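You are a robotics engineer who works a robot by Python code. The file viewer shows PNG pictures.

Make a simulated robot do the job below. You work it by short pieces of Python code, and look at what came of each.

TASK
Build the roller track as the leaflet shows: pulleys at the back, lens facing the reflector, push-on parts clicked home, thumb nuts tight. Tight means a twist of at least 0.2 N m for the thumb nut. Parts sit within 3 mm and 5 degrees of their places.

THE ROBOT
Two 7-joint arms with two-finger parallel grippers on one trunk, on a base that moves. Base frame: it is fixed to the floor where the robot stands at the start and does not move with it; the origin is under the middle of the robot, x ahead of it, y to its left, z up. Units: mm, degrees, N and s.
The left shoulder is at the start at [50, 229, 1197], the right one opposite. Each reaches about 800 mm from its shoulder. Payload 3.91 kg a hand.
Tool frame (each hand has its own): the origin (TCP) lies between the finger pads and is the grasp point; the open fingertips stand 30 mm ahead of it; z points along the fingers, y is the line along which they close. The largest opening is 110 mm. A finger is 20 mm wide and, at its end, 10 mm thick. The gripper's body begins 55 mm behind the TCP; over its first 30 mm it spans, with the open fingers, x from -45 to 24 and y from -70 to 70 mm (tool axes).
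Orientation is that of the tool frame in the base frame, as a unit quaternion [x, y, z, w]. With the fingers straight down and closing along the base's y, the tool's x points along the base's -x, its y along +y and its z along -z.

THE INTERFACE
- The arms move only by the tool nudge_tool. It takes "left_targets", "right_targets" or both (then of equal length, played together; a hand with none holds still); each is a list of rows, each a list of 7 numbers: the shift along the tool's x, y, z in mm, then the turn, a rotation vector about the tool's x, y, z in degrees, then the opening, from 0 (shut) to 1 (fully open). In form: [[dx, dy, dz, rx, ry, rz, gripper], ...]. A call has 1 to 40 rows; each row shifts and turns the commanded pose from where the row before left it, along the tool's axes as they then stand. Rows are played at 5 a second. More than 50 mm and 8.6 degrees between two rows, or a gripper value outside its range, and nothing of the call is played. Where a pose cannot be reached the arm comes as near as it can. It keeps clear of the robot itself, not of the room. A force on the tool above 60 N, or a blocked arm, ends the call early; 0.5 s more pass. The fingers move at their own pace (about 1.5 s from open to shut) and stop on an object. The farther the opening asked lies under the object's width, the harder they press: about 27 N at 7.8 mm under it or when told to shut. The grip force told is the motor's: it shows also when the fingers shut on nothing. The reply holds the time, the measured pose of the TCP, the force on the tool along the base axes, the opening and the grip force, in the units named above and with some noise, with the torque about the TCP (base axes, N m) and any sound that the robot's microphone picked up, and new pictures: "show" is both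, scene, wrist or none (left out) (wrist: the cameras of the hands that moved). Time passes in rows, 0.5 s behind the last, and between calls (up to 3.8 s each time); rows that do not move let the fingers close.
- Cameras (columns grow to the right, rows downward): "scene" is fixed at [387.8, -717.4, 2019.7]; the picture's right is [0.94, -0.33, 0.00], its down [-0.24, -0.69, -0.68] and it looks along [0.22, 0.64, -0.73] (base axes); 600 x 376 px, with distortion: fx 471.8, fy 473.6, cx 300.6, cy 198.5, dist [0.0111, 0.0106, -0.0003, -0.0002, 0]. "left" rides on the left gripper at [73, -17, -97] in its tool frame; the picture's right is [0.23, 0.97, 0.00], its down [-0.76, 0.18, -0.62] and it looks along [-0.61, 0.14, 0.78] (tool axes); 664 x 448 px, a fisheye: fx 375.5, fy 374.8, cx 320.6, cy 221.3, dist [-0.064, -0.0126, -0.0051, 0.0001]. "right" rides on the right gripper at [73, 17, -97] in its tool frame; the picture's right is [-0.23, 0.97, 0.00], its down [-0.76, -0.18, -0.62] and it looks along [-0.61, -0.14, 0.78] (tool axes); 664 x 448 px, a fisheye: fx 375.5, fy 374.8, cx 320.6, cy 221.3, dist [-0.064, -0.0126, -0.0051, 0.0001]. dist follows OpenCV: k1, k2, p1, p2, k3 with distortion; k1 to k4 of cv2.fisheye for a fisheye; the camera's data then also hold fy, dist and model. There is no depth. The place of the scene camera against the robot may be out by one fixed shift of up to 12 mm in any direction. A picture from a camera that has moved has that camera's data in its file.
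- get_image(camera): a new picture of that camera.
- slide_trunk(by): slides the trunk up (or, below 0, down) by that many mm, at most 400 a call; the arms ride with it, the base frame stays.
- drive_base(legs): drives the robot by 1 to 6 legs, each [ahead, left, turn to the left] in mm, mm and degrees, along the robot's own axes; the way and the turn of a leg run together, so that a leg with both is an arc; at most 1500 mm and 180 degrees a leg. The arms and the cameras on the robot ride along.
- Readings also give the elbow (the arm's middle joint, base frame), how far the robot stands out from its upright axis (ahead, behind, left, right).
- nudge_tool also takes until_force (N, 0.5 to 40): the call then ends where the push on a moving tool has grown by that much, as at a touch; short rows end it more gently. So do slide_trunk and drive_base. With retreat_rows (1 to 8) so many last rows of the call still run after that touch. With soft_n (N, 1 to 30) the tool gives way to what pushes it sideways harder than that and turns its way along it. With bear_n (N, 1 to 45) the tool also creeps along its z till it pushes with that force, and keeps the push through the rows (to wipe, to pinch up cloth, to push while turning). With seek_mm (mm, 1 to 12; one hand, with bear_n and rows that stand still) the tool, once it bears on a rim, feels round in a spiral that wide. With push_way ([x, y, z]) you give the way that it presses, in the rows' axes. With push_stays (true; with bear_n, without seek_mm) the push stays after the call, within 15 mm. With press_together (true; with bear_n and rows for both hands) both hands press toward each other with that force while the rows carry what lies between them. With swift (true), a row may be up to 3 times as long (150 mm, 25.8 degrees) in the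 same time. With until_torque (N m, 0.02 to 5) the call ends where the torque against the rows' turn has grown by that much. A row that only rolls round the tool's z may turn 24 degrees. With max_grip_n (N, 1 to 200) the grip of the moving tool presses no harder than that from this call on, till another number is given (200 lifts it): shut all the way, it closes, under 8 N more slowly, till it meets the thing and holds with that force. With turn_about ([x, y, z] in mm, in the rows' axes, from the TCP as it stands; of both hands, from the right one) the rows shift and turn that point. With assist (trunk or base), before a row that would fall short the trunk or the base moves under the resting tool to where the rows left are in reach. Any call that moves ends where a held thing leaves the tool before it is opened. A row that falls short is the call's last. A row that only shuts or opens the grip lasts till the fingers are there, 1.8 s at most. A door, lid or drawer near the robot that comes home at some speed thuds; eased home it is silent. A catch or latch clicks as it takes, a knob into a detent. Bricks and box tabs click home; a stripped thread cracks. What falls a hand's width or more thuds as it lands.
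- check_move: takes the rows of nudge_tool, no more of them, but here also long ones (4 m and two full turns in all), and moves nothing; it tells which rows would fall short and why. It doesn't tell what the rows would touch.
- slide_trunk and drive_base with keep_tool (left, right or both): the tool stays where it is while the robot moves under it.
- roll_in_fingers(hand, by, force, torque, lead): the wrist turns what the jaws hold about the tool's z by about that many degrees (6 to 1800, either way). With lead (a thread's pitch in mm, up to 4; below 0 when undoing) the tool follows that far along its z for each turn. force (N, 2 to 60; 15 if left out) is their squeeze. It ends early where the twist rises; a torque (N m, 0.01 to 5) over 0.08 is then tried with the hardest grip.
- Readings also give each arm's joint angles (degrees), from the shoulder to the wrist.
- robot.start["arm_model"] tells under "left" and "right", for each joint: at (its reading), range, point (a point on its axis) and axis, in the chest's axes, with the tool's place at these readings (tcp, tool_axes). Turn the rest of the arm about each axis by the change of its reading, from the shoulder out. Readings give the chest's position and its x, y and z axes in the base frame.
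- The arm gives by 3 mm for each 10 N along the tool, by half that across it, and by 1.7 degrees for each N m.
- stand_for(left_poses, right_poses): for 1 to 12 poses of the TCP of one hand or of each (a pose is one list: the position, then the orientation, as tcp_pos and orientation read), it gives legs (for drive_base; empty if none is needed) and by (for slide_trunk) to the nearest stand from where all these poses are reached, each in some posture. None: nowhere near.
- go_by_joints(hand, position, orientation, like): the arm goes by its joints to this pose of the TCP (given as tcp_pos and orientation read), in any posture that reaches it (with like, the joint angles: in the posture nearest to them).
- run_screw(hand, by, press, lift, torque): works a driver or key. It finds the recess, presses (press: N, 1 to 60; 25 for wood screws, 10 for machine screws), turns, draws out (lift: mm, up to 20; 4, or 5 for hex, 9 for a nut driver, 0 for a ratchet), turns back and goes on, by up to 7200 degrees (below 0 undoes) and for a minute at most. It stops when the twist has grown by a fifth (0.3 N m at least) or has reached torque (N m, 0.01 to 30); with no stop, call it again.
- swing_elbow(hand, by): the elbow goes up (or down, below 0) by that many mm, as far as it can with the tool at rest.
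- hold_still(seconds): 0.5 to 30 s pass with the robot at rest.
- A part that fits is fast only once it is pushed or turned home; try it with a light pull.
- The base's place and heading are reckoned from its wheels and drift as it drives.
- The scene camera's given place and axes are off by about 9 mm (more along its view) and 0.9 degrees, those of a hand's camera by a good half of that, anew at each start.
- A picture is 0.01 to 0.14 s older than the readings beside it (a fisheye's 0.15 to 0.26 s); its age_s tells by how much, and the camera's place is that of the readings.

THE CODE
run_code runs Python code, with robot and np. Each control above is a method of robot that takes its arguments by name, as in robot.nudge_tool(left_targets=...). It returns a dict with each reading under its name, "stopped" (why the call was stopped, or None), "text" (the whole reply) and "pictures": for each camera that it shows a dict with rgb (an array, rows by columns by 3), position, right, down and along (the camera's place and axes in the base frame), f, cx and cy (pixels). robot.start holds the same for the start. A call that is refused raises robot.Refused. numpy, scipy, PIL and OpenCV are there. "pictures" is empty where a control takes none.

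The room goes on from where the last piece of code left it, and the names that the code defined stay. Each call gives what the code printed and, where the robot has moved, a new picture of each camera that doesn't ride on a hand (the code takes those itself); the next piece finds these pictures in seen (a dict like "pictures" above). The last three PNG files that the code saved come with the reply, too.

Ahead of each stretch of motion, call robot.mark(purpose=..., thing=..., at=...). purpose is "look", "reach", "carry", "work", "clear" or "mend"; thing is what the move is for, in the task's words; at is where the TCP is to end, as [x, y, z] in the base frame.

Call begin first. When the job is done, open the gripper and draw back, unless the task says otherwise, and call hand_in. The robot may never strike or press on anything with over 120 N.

Request:
begin()

```text
The code runs in /workdir/runs/start0.
time: 0.0
left_tcp_pos: [259.8, 237.0, 1221.9]
left_orientation: [0.001, 1.0, 0.0, 0.0]
left_wrist_force: [-0.6, -0.6, 0.3]
left_torque: [0.01, 0.0, 0.0]
left_grip_width: 110.2
left_grip_force: 0.0
left_joint angles: [-4.5, 124.9, 43.7, 128.5, -40.2, 92.4, -124.9]
left_elbow: [77.2, 475.9, 1384.3]
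right_tcp_pos: [415.3, -15.9, 1219.7]
right_orientation: [0.0, 1.0, 0.0, -0.001]
right_wrist_force: [-0.1, 0.2, -0.5]
right_torque: [0.03, 0.0, 0.02]
right_grip_width: 110.0
right_grip_force: 0.0
right_joint angles: [107.1, 13.3, -72.4, 85.8, -73.8, 111.9, -101.8]
right_elbow: [339.0, -280.2, 1293.8]
trunk travel left (down, up): [-417.0, 86.0]
robot x, y, heading: [-2.5, 0.1, 0.0]
stands out: [461.0, 295.0, 546.0, 347.0]
chest position: [-0.9, -0.2, 1196.9]
chest axes: [[1.0, 0.0, 0.0], [0.0, 1.0, 0.0], [0.0, 0.0, 1.0]]
at 0 s; pictures: scene
```

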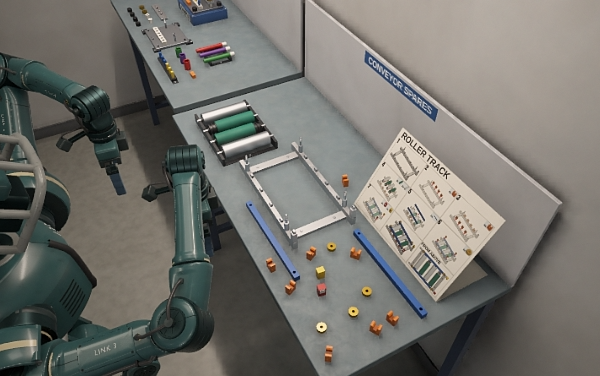

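```python
from PIL import Image
import cv2, json
print(robot.start.keys())
print(robot.start['arm_model'])
for c in ['scene','left','right']:
    r=robot.get_image(camera=c)
    p=r['pictures'][c]
    print(c,{k:v for k,v in p.items() if k!='rgb'})
    im=Image.fromarray(p['rgb'])
    im=im.resize((im.width*3,im.height*3),Image.LANCZOS) if c=='scene' else im.resize((im.width*2,im.height*2),Image.LANCZOS)
    im.save(c+'.png')
print(r['text'])
```

```text
dict_keys(['stopped', 'text', 'time', 'left_tcp_pos', 'left_orientation', 'left_wrist_force', 'left_torque', 'left_grip_width', 'left_grip_force', 'left_joint angles', 'left_elbow', 'right_tcp_pos', 'right_orientation', 'right_wrist_force', 'right_torque', 'right_grip_width', 'right_grip_force', 'right_joint angles', 'right_elbow', 'trunk travel left (down, up)', 'robot x, y, heading', 'stands out', 'chest position', 'chest axes', 'pictures', 'arm_model'])
{'left': {'at': [-4.53, 124.94, 43.71, 128.49, -40.22, 92.43, -124.85], 'range': [[-66.0, 170.0], [-23.0, 147.0], [-147.0, 147.0], [2.0, 144.0], [-164.0, 164.0], [-115.0, 115.0], [-172.0, 172.0]], 'point': [[50.0, 164.6, 0.0], [50.0, 229.0, 0.0], [54.2, 305.2, 53.1], [79.3, 475.2, 187.1], [144.4, 404.4, 206.4], [260.8, 237.1, 215.0], [260.8, 237.1, 160.0]], 'axis': [[0.0, -1.0, 0.0], [0.9969, 0.0, -0.079], [-0.0452, -0.8197, -0.5709], [0.642, 0.414, -0.6453], [-0.5709, 0.8199, -0.042], [0.8207, 0.5714, -0.0002], [0.0004, -0.0002, 1.0]], 'slides': [False, False, False, False, False, False, False], 'tcp': [260.8, 237.2, 25.0], 'tool_axes': [[-1.0, 0.0001, 0.0004], [0.0001, 1.0, 0.0002], [-0.0004, 0.0002, -1.0]]}, 'right': {'at': [107.07, 13.33, -72.42, 85.78, -73.79, 111.9, -101.81], 'range': [[-66.0, 170.0], [-23.0, 147.0], [-147.0, 147.0], [2.0, 144.0], [-164.0, 164.0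], [-115.0, 115.0], [-172.0, 172.0]], 'point': [[50.0, -164.6, 0.0], [50.0, -229.0, 0.0], [136.5, -250.4, 26.6], [340.8, -281.9, 95.6], [377.3, -200.7, 136.6], [416.0, -15.4, 212.8], [416.0, -15.4, 157.8]], 'axis': [[0.0, -1.0, 0.0], [0.2936, 0.0, -0.9559], [0.9302, -0.2305, 0.2857], [-0.3464, -0.2939, 0.8908], [0.1895, 0.9082, 0.3733], [-0.9789, 0.2043, 0.0], [0.0001, 0.0003, -1.0]], 'slides': [False, False, False, False, False, False, False], 'tcp': [416.0, -15.4, 22.8], 'tool_axes': [[-1.0, -0.0004, -0.0001], [-0.0004, 1.0, 0.0003], [0.0001, 0.0003, -1.0]]}}
scene {'position': array([ 387.8, -717.4, 2019.7]), 'right': array([ 0.9447, -0.3279,  0.    ]), 'down': array([-0.2404, -0.6927, -0.6799]), 'along': array([ 0.2229,  0.6423, -0.7333]), 'f': 471.8, 'cx': 300.6, 'cy': 198.5, 'fy': 473.6, 'dist': array([ 0.0111,  0.0106, -0.0003, -0.0002,  0.    ]), 'model': 'radial', 'age_s': 0.104}
left {'position': array([ 186.2,  219.7, 1319.8]), 'right': array([-2.271e-01,  9.739e-01,  6.000e-04]), 'down': array([0.762 , 0.1773, 0.6228]), 'along': array([ 0.6065,  0.1419, -0.7823]), 'f': 375.5, 'cx': 320.6, 'cy': 221.3, 'fy': 374.8, 'dist': array([-0.064 , -0.0126, -0.0051,  0.0001]), 'model': 'fisheye', 'age_s': 0.221}
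right {'position': array([3.4340e+02, 5.0000e-01, 1.3171e+03]), 'right': array([ 0.227 ,  0.9739, -0.001 ]), 'down': array([ 0.7612, -0.1768,  0.624 ]), 'along': array([ 0.6075, -0.1423, -0.7814]), 'f': 375.5, 'cx': 320.6, 'cy': 221.3, 'fy': 374.8, 'dist': array([-0.064 , -0.0126, -0.0051,  0.0001]), 'model': 'fisheye', 'age_s': 0.172}
taken
at 0 s; pictures: scene.png, left.png, right.png
```

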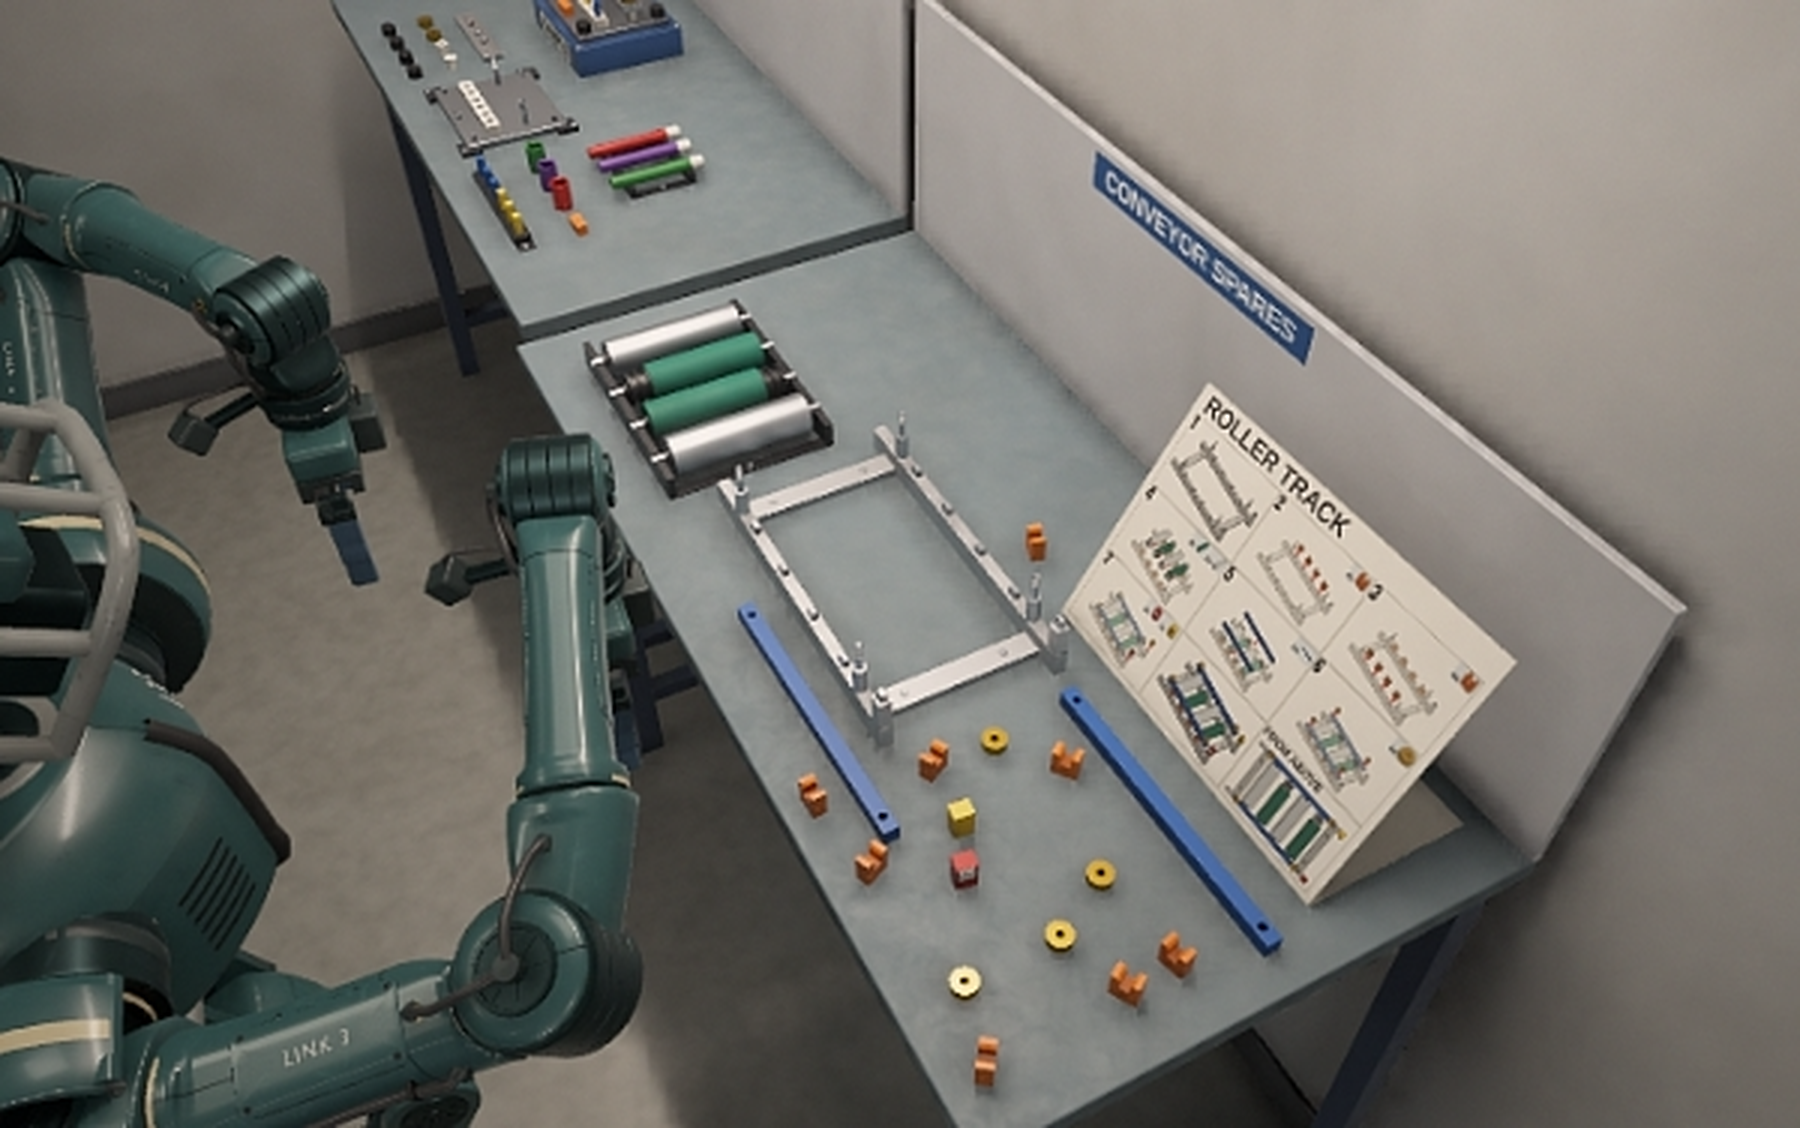

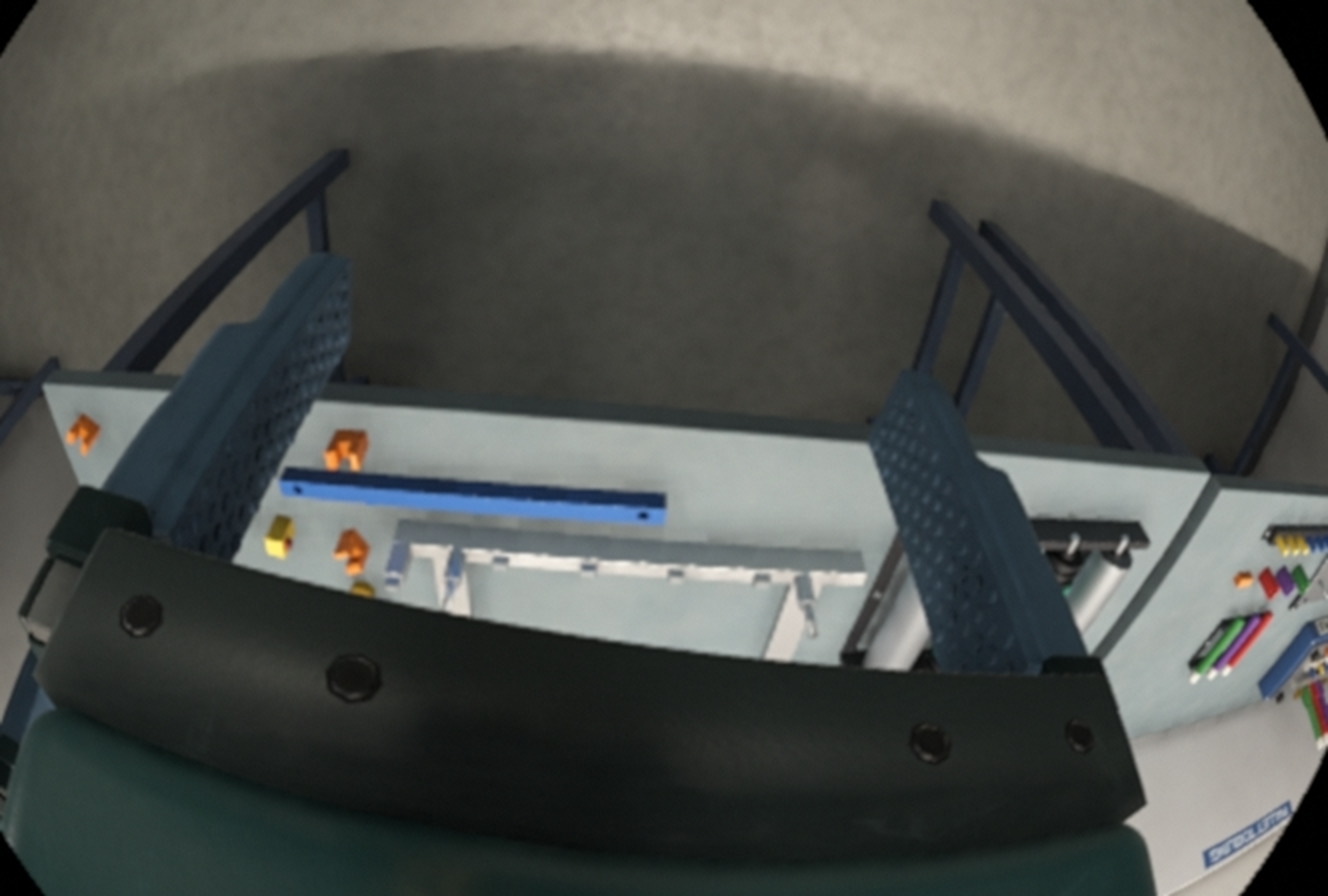

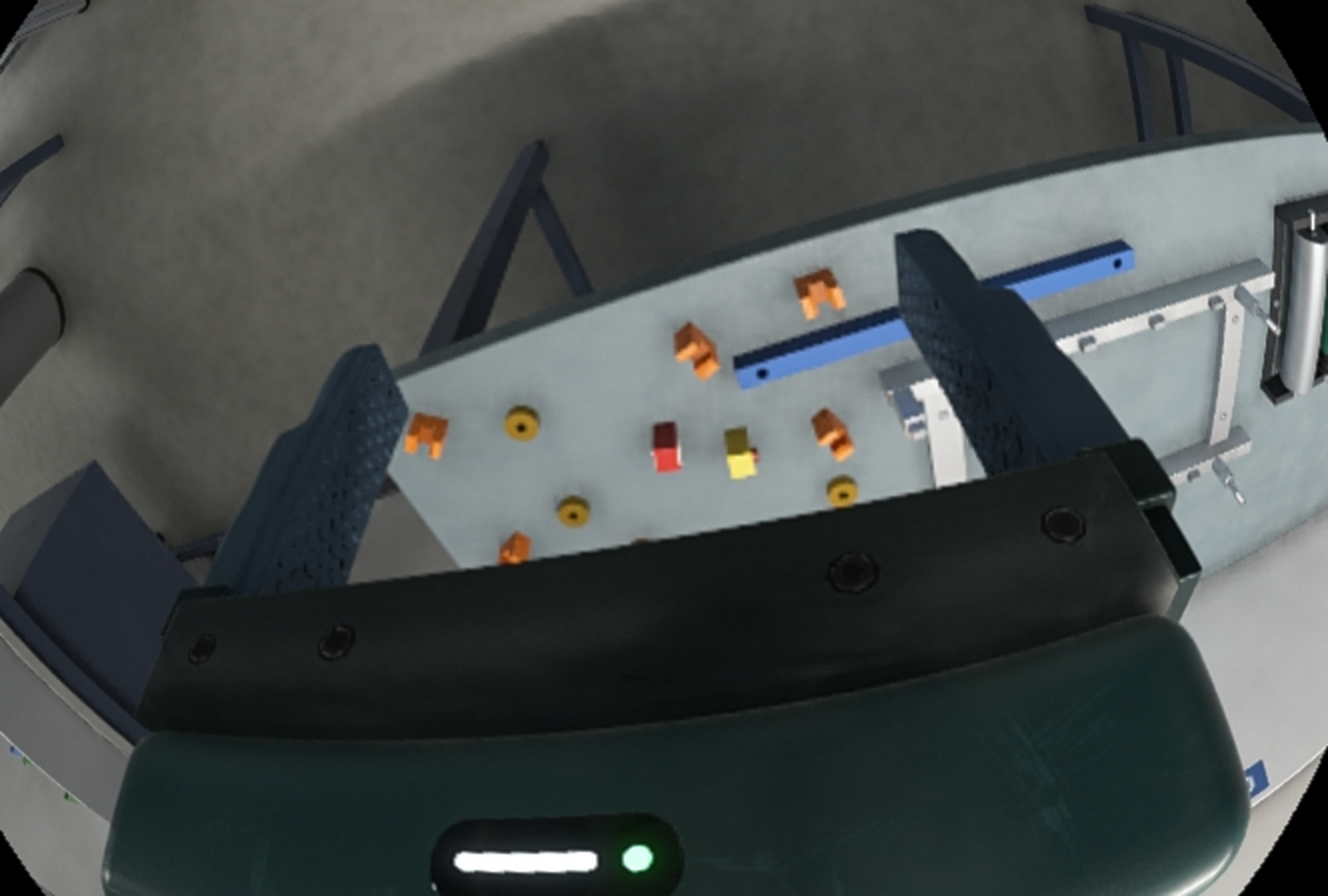

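```python
from scipy.spatial.transform import Rotation as Rot
from scipy.optimize import least_squares
np.set_printoptions(precision=2,suppress=True,linewidth=160)
def grab(c,n=1):
    acc=None; ps=[]
    for i in range(n):
        p=robot.get_image(camera=c)['pictures'][c]; ps.append(p)
    q=dict(ps[-1]); q['rgb']=np.mean([p['rgb'].astype(float) for p in ps],0)
    for k in ['position','right','down','along']: q[k]=np.mean([np.array(p[k]) for p in ps],0)
    return q
def Rc(p): return np.array([p['right'],p['down'],p['along']]).T
def Kc(p): return np.array([[p['f'],0,p['cx']],[0,p['fy'],p['cy']],[0,0,1.]])
def rays(p,uv):
    uv=np.array(uv,float).reshape(-1,1,2)
    if p['model']=='fisheye':
        x=(uv[:,0,0]-p['cx'])/p['f']; y=(uv[:,0,1]-p['cy'])/p['fy']; td=np.hypot(x,y); t=td.copy(); k=p['dist']
        for i in range(30): t=td/(1+k[0]*t**2+k[1]*t**4+k[2]*t**6+k[3]*t**8)
        s=np.sin(t)/np.maximum(td,1e-9); d=np.c_[x*s,y*s,np.cos(t)]
    else:
        n=cv2.undistortPoints(uv,Kc(p),np.array(p['dist'])).reshape(-1,2); d=np.c_[n,np.ones(len(n))]
    d=d@Rc(p).T
    return d/np.linalg.norm(d,axis=1)[:,None]
def proj(p,X):
    X=np.array(X,float).reshape(-1,3); c=(X-p['position'])@Rc(p)
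    if p['model']=='fisheye':
        r=np.hypot(c[:,0],c[:,1]); t=np.arctan2(r,c[:,2]); k=p['dist']; td=t*(1+k[0]*t**2+k[1]*t**4+k[2]*t**6+k[3]*t**8)
        s=td/np.maximum(r,1e-9); return np.c_[c[:,0]*s*p['f']+p['cx'],c[:,1]*s*p['fy']+p['cy']]
    return cv2.projectPoints(c,np.zeros(3),np.zeros(3),Kc(p),np.array(p['dist']))[0].reshape(-1,2)
def onz(p,uv,z):
    d=rays(p,uv); t=(z-p['position'][2])/d[:,2]; return p['position']+d*t[:,None]
def tri(obs):
    A=np.zeros((3,3)); b=np.zeros(3); L=[]
    for p,uv in obs:
        d=rays(p,uv)[0]; M=np.eye(3)-np.outer(d,d); A+=M; b+=M@p['position']; L.append((M,p['position']))
    X=np.linalg.solve(A,b); return X,[round(float(np.linalg.norm(M@(X-o))),1) for M,o in L]
def save(a,name,s=1):
    a=np.clip(a,0,255).astype(np.uint8); im=Image.fromarray(a)
    if s!=1: im=im.resize((int(im.width*s),int(im.height*s)),Image.BICUBIC)
    im.save(name)
def crop(p,box,name,s=6):
    x0,y0,x1,y1=box; save(p['rgb'][y0:y1,x0:x1],name,s)
def rect(p,O,U,V,w,h,s):
    u,v=np.meshgrid(np.arange(int(w*s))/s,np.arange(int(h*s))/s)
    X=np.array(O)+u.reshape(-1,1)*np.array(U)+v.reshape(-1,1)*np.array(V)
    m=proj(p,X).reshape(u.shape+(2,)).astype(np.float32)
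    return cv2.remap(p['rgb'].astype(np.float32),m[...,0],m[...,1],cv2.INTER_CUBIC)
S0=grab('scene',12); L0=grab('left',6); R0=grab('right',6)
def s3(u,v): return ((u+.5)/3-.5,(v+.5)/3-.5)
def s2(u,v): return ((u+.5)/2-.5,(v+.5)/2-.5)
for n,a,b,c in [('nut1',(964,981),(521,427),None),('nut2',(1060,935),(573,515),None),('nut4',(994,739),(842,494),None),('barh1',(883,816),(762,373),(297,490)),('barh2',(751,614),(1117,263),(643,515)),('stud',(739,465),(1277,332),(812,635))]:
    o=[(S0,s3(*a)),(R0,s2(*b))]+([(L0,s2(*c))] if c else [])
    print(n,*tri(o))
src=np.float32([s3(1207,381),s3(1517,660),s3(1310,905),s3(1062,612)])
H=cv2.getPerspectiveTransform(src,np.float32([[0,0],[1400,0],[1400,1100],[0,1100]]))
save(cv2.warpPerspective(S0['rgb'].astype(np.float32),H,(1400,1100),flags=cv2.INTER_LANCZOS4),'leaf.png')
crop(S0,(185,90,375,260),'a.png',8)
crop(S0,(250,220,440,376),'b.png',8)
```

```text
nut1 [ 641.02 -164.97  879.47] [7.0, 7.0]
nut2 [ 736.68 -152.22  880.69] [5.5, 5.5]
nut4 [755.92  62.96 891.86] [3.9, 3.9]
barh1 [629.93  18.59 888.43] [10.5, 4.6, 8.0]
barh2 [578.7  303.4  895.36] [11.6, 10.4, 11.0]
stud [609.07 446.28 972.08] [8.8, 13.6, 9.7]
at 0 s; pictures: leaf.png, a.png, b.png
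```

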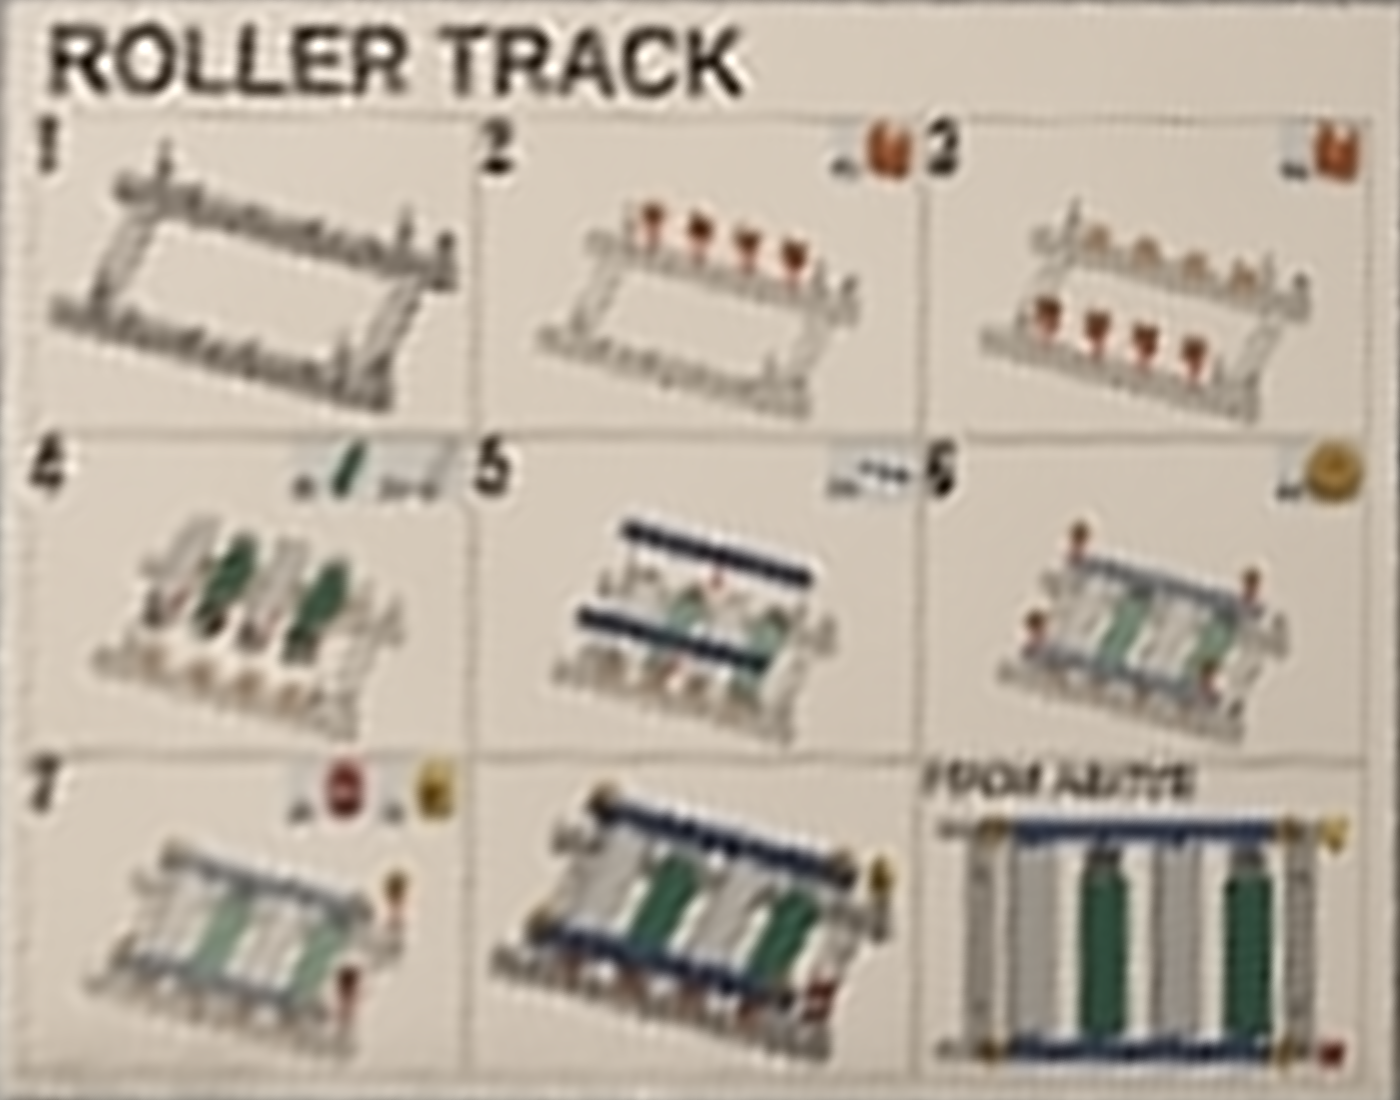

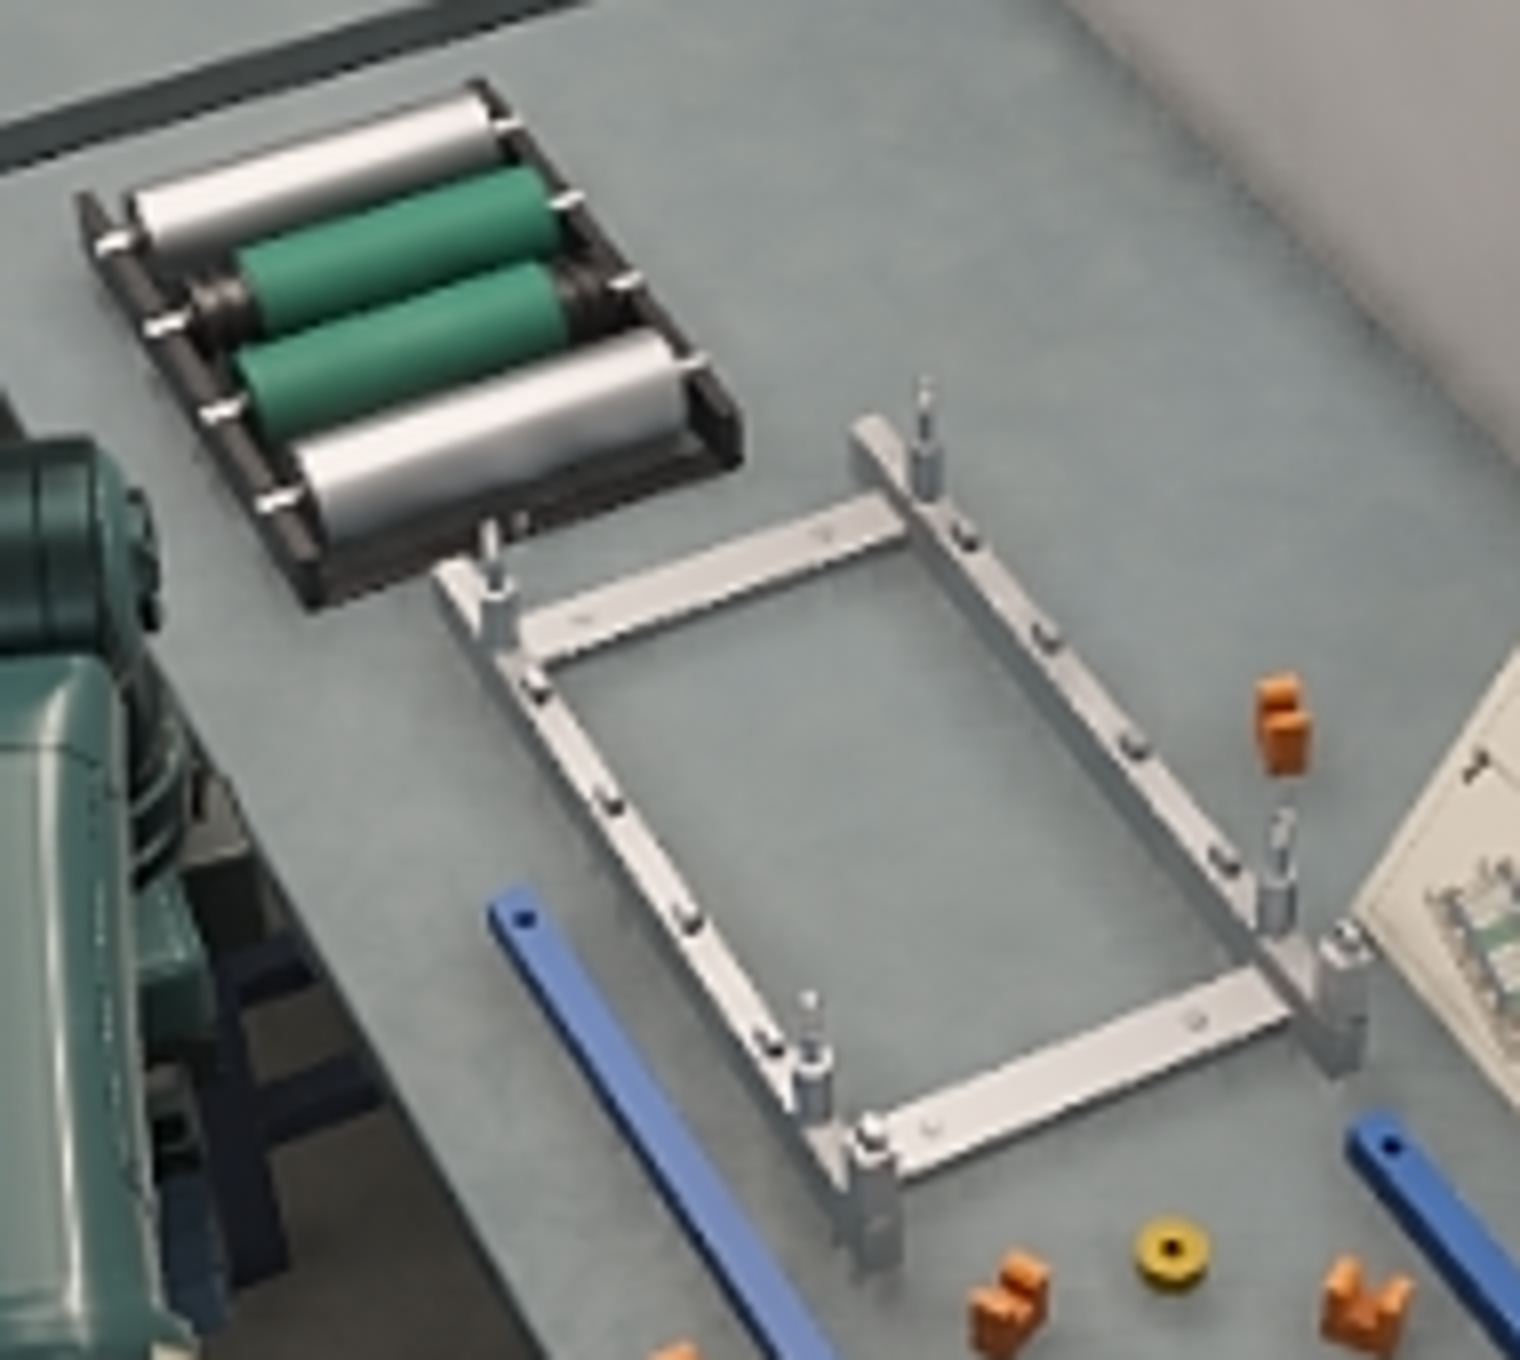

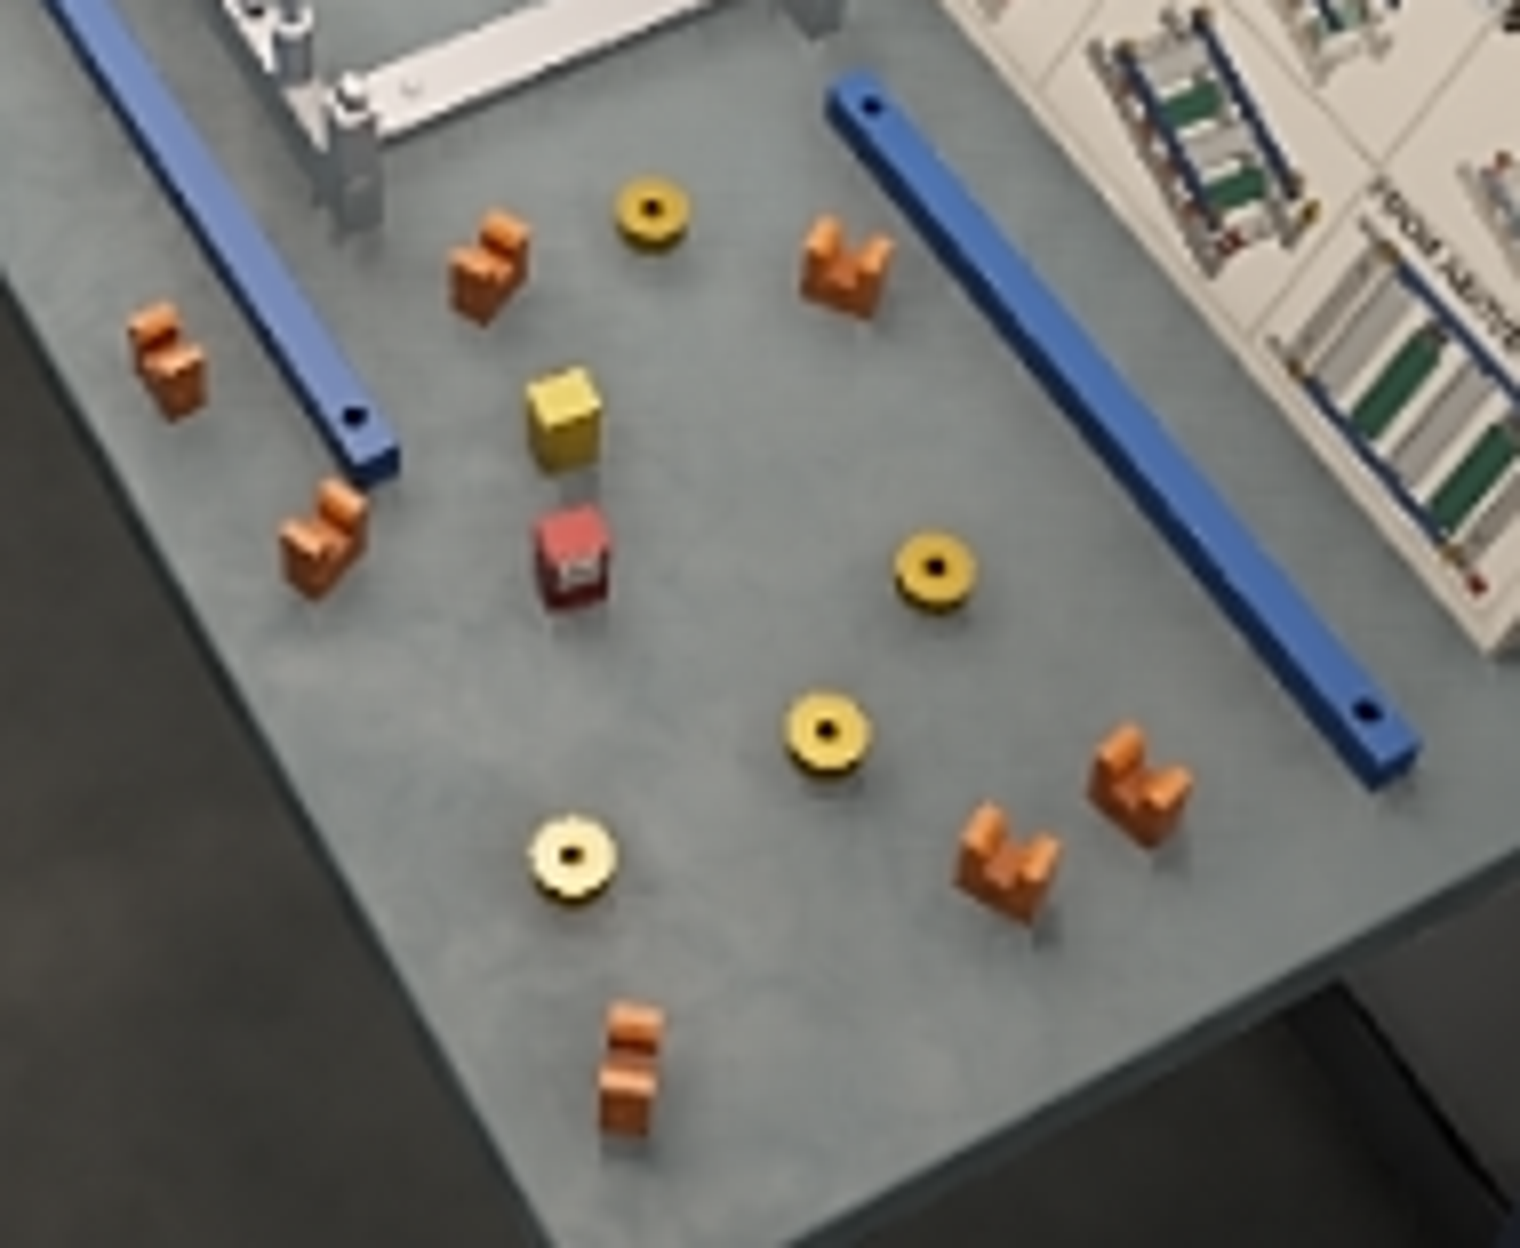

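```python
from PIL import ImageDraw
def topview(p,z,x0,x1,y0,y1,s,name=None,grid=50,pts=None):
    # picture: up = +x, right = -y
    a=rect(p,[x1,y1,z],[0,-1,0],[-1,0,0],y1-y0,x1-x0,s)
    im=Image.fromarray(np.clip(a,0,255).astype(np.uint8)); d=ImageDraw.Draw(im,'RGBA')
    if grid:
        for x in np.arange(np.ceil(x0/grid)*grid,x1,grid):
            d.line([(0,(x1-x)*s),(im.width,(x1-x)*s)],fill=(255,255,0,70)); d.text((2,(x1-x)*s),str(int(x)),fill=(255,255,0,255))
        for y in np.arange(np.ceil(y0/grid)*grid,y1,grid):
            d.line([((y1-y)*s,0),((y1-y)*s,im.height)],fill=(255,255,0,70)); d.text(((y1-y)*s+2,2),str(int(y)),fill=(255,255,0,255))
    if pts is not None:
        for q in pts:
            u,v=(y1-q[1])*s,(x1-q[0])*s; d.line([(u-5,v),(u+5,v)],fill=(255,0,0,255)); d.line([(u,v-5),(u,v+5)],fill=(255,0,0,255))
    if name: im.save(name)
    return im
topview(S0,870,450,1300,-400,900,1.3,'a.png')
import time
print([m for m in dir(robot) if not m.startswith('_')])
```

```text
['Refused', 'start']
at 0 s; pictures: a.png
```

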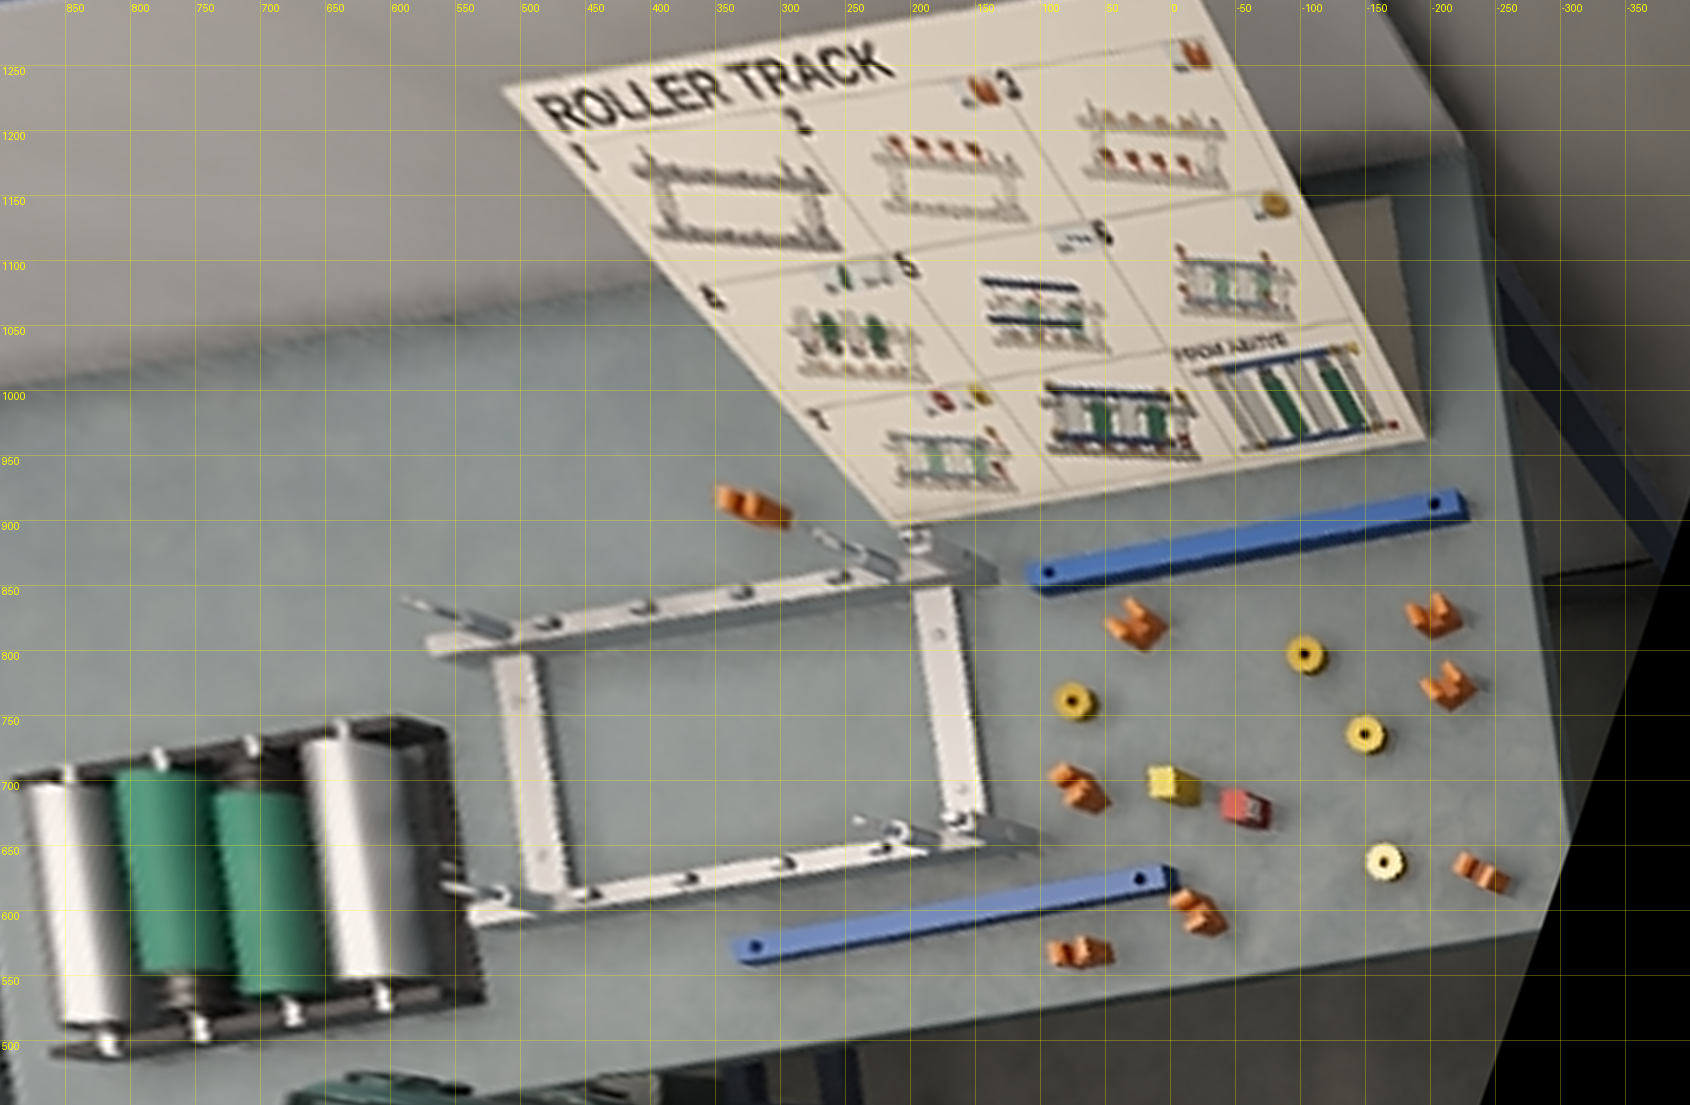

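```python
def Rdown(yaw,tilt=0):
    # fingers down; yaw = heading of the side away from the hand camera
    return Rot.from_euler('z',yaw,degrees=True)*Rot.from_euler('y',-tilt,degrees=True)*Rot.from_quat([0,1,0,0])
def pose(p,yaw,tilt=0): return [float(x) for x in p]+[float(x) for x in Rdown(yaw,tilt).as_quat()]
rp=[pose([905,300,900],10),pose([622,-250,900],10),pose([820,-210,900],10),pose([815,450,960],10),pose([640,190,960],10),pose([885,-65,900],100)]
lp=[pose([630,580,940],10),pose([590,790,940],10),pose([715,430,980],10),pose([755,220,980],10)]
for a,b in [(lp,rp),(None,rp),(lp,None),(lp+[rp[0],rp[3]],rp[1:3]+rp[4:]+[pose([830,380,960],10)])]:
    kw={}
    if a: kw['left_poses']=a
    if b: kw['right_poses']=b
    print(robot.stand_for(**kw)['text'])
for z in [0,100,200,300,400,600,800,1000]: print(z,onz(S0,[s3(290,850),s3(150,720),s3(210,600),s3(135,500)],z)[:,:2].ravel())
crop(S0,(0,40,230,376),'a.png',4)
```

```text
legs: [[375.0, 225.0, 0.0], [0.0, 0.0, 15.0]]
by: 0.0
legs: [[300.0, 300.0, 0.0], [0.0, 0.0, 30.0]]
by: -200.0
legs: [[300.0, 150.0, 0.0]]
by: 0.0
legs: [[375.0, 225.0, 0.0]]
by: 0.0
0 [-150.36  844.28 -372.47 1209.8  -267.52 1482.19 -408.43 1827.51]
100 [-123.71  766.96 -334.82 1114.38 -235.07 1373.28 -369.01 1701.51]
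200 [ -97.07  689.64 -297.18 1018.96 -202.62 1264.38 -329.59 1575.5 ]
300 [ -70.42  612.31 -259.54  923.54 -170.18 1155.47 -290.16 1449.5 ]
400 [ -43.78  534.99 -221.9   828.12 -137.73 1046.56 -250.74 1323.49]
600 [   9.51  380.35 -146.61  637.28  -72.84  828.75 -171.89 1071.49]
800 [ 62.81 225.7  -71.33 446.44  -7.95 610.94 -93.05 819.48]
1000 [116.1   71.06   3.96 255.6   56.95 393.12 -14.2  567.47]
at 0 s; pictures: scene, a.png
```

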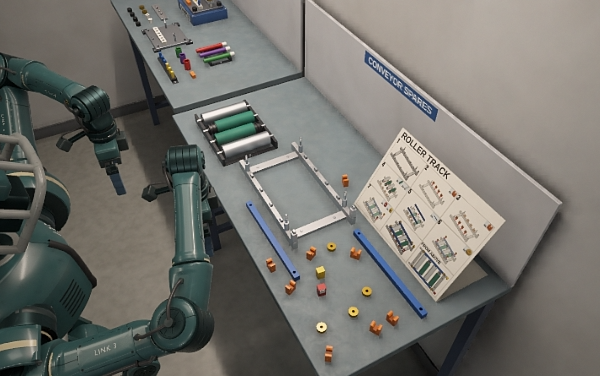

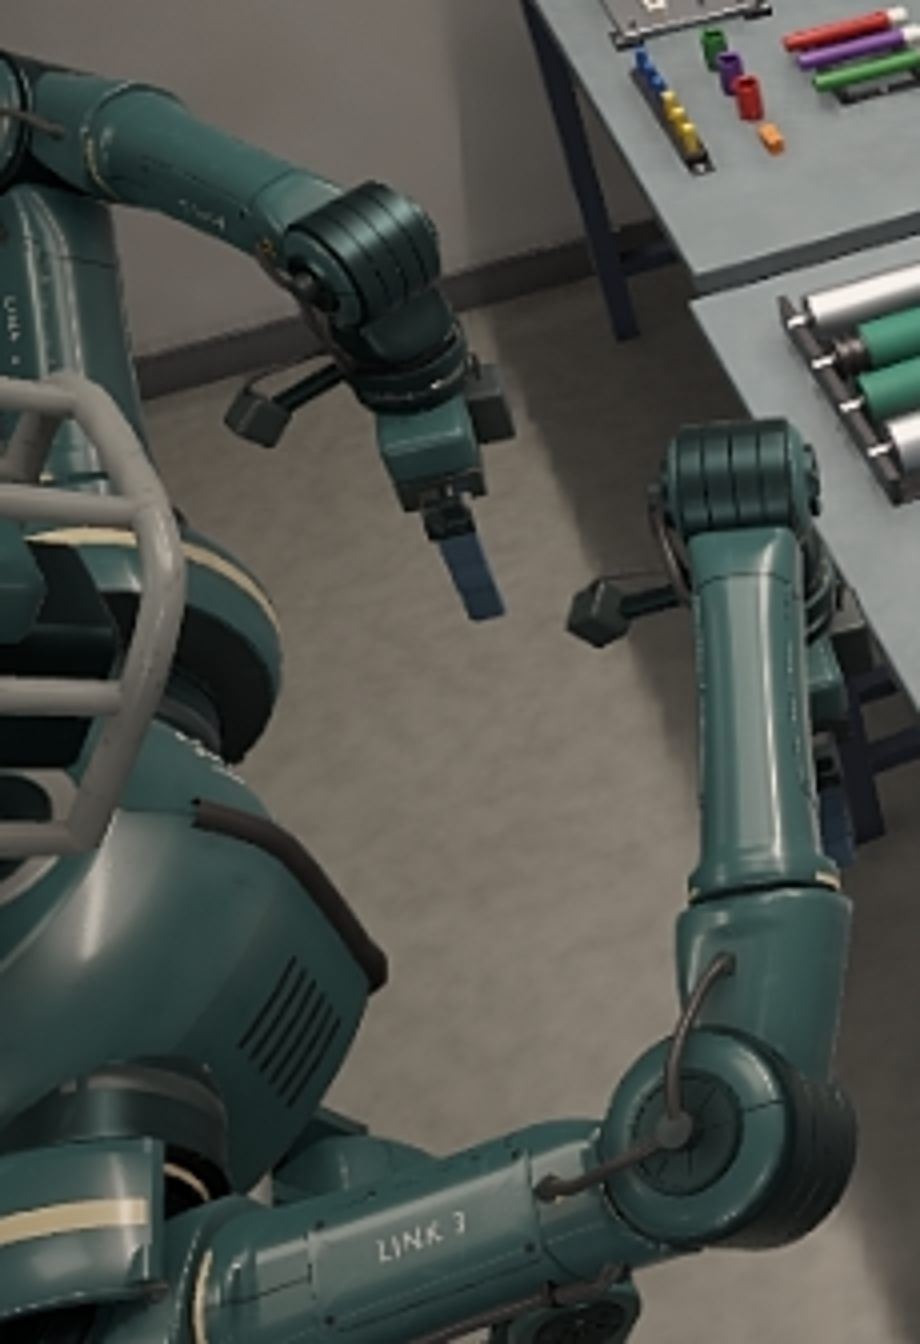

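```python
for x in [950,1000,1050,1100,1200]:
    print(x,robot.stand_for(right_poses=[pose([x,100,950],-80)],left_poses=[pose([x-80,550,950],100)])['text'].replace('\n',' '))
AM=robot.start['arm_model']
def fk(h,q):
    m=AM[h]; T=np.eye(4); pts=[]
    for i in range(7):
        a=np.array(m['axis'][i]); a/=np.linalg.norm(a); p=np.array(m['point'][i]); pts.append(T[:3,:3]@p+T[:3,3])
        R=cv2.Rodrigues(a*np.radians(q[i]-m['at'][i]))[0]; M=np.eye(4); M[:3,:3]=R; M[:3,3]=p-R@p; T=T@M
    return T[:3,:3]@np.array(m['tcp'])+T[:3,3], T[:3,:3]@np.array(m['tool_axes']).T, np.array(pts)
print(fk('right',robot.start['right_joint angles'])[0])
for e in [2,10,20,30,40,120,135,144]:
    q=list(AM['right']['at']); q[3]=e; P=fk('right',q)[2]; print(e,np.linalg.norm(P[5]-P[1]))
def overlay(p,segs,name,box=None,s=3,pts=None,col=(255,0,0)):
    a=p['rgb']; 
    if box is None: box=(0,0,a.shape[1],a.shape[0])
    x0,y0,x1,y1=[int(b) for b in box]; x0=max(x0,0); y0=max(y0,0)
    im=Image.fromarray(np.clip(a[y0:y1,x0:x1],0,255).astype(np.uint8)); im=im.resize((int(im.width*s),int(im.height*s)),Image.BICUBIC); d=ImageDraw.Draw(im)
    f=lambda X:[tuple((u-[x0,y0]+.5)*s-.5) for u in proj(p,X)]
    for A,B in segs: d.line(f(np.linspace(A,B,8)),fill=col)
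    if pts is not None:
        for u,v in f(pts): d.line([(u-5,v),(u+5,v)],fill=col); d.line([(u,v-5),(u,v+5)],fill=col)
    if name: im.save(name)
    return im
for h,p in [('right',R0),('left',L0)]:
    t=np.array(robot.start[h+'_tcp_pos']); R=Rot.from_quat(robot.start[h+'_orientation'])
    segs=[]
    for y in (-55,55):
        c=[t+R.apply(v) for v in [(-10,y,-40),(-10,y,30),(10,y,30),(10,y,-40)]]
        segs+=list(zip(c[:-1],c[1:]))
    q=dict(p); q['rgb']=p['rgb']*1.8
    overlay(q,segs,h+'.png',(40,80,620,360),3)
topview(L0,0,-200,900,-600,1000,0.8,'a.png',grid=100)
```

```text
950 legs: [[375.0, 300.0, 0.0], [0.0, 0.0, 15.0]] by: 0.0
1000 legs: [[375.0, 300.0, 0.0]] by: 0.0
1050 legs: None by: None
1100 legs: None by: None
1200 legs: None by: None
[415.81 -15.18  23.03]
2 610.6321790619812
10 611.190738944186
20 607.7037820466381
30 599.5930923477931
40 586.9204491939262
120 339.74310240730256
135 270.53673414565077
144 226.72620030088302
at 0 s; pictures: scene, right.png, left.png, a.png
```

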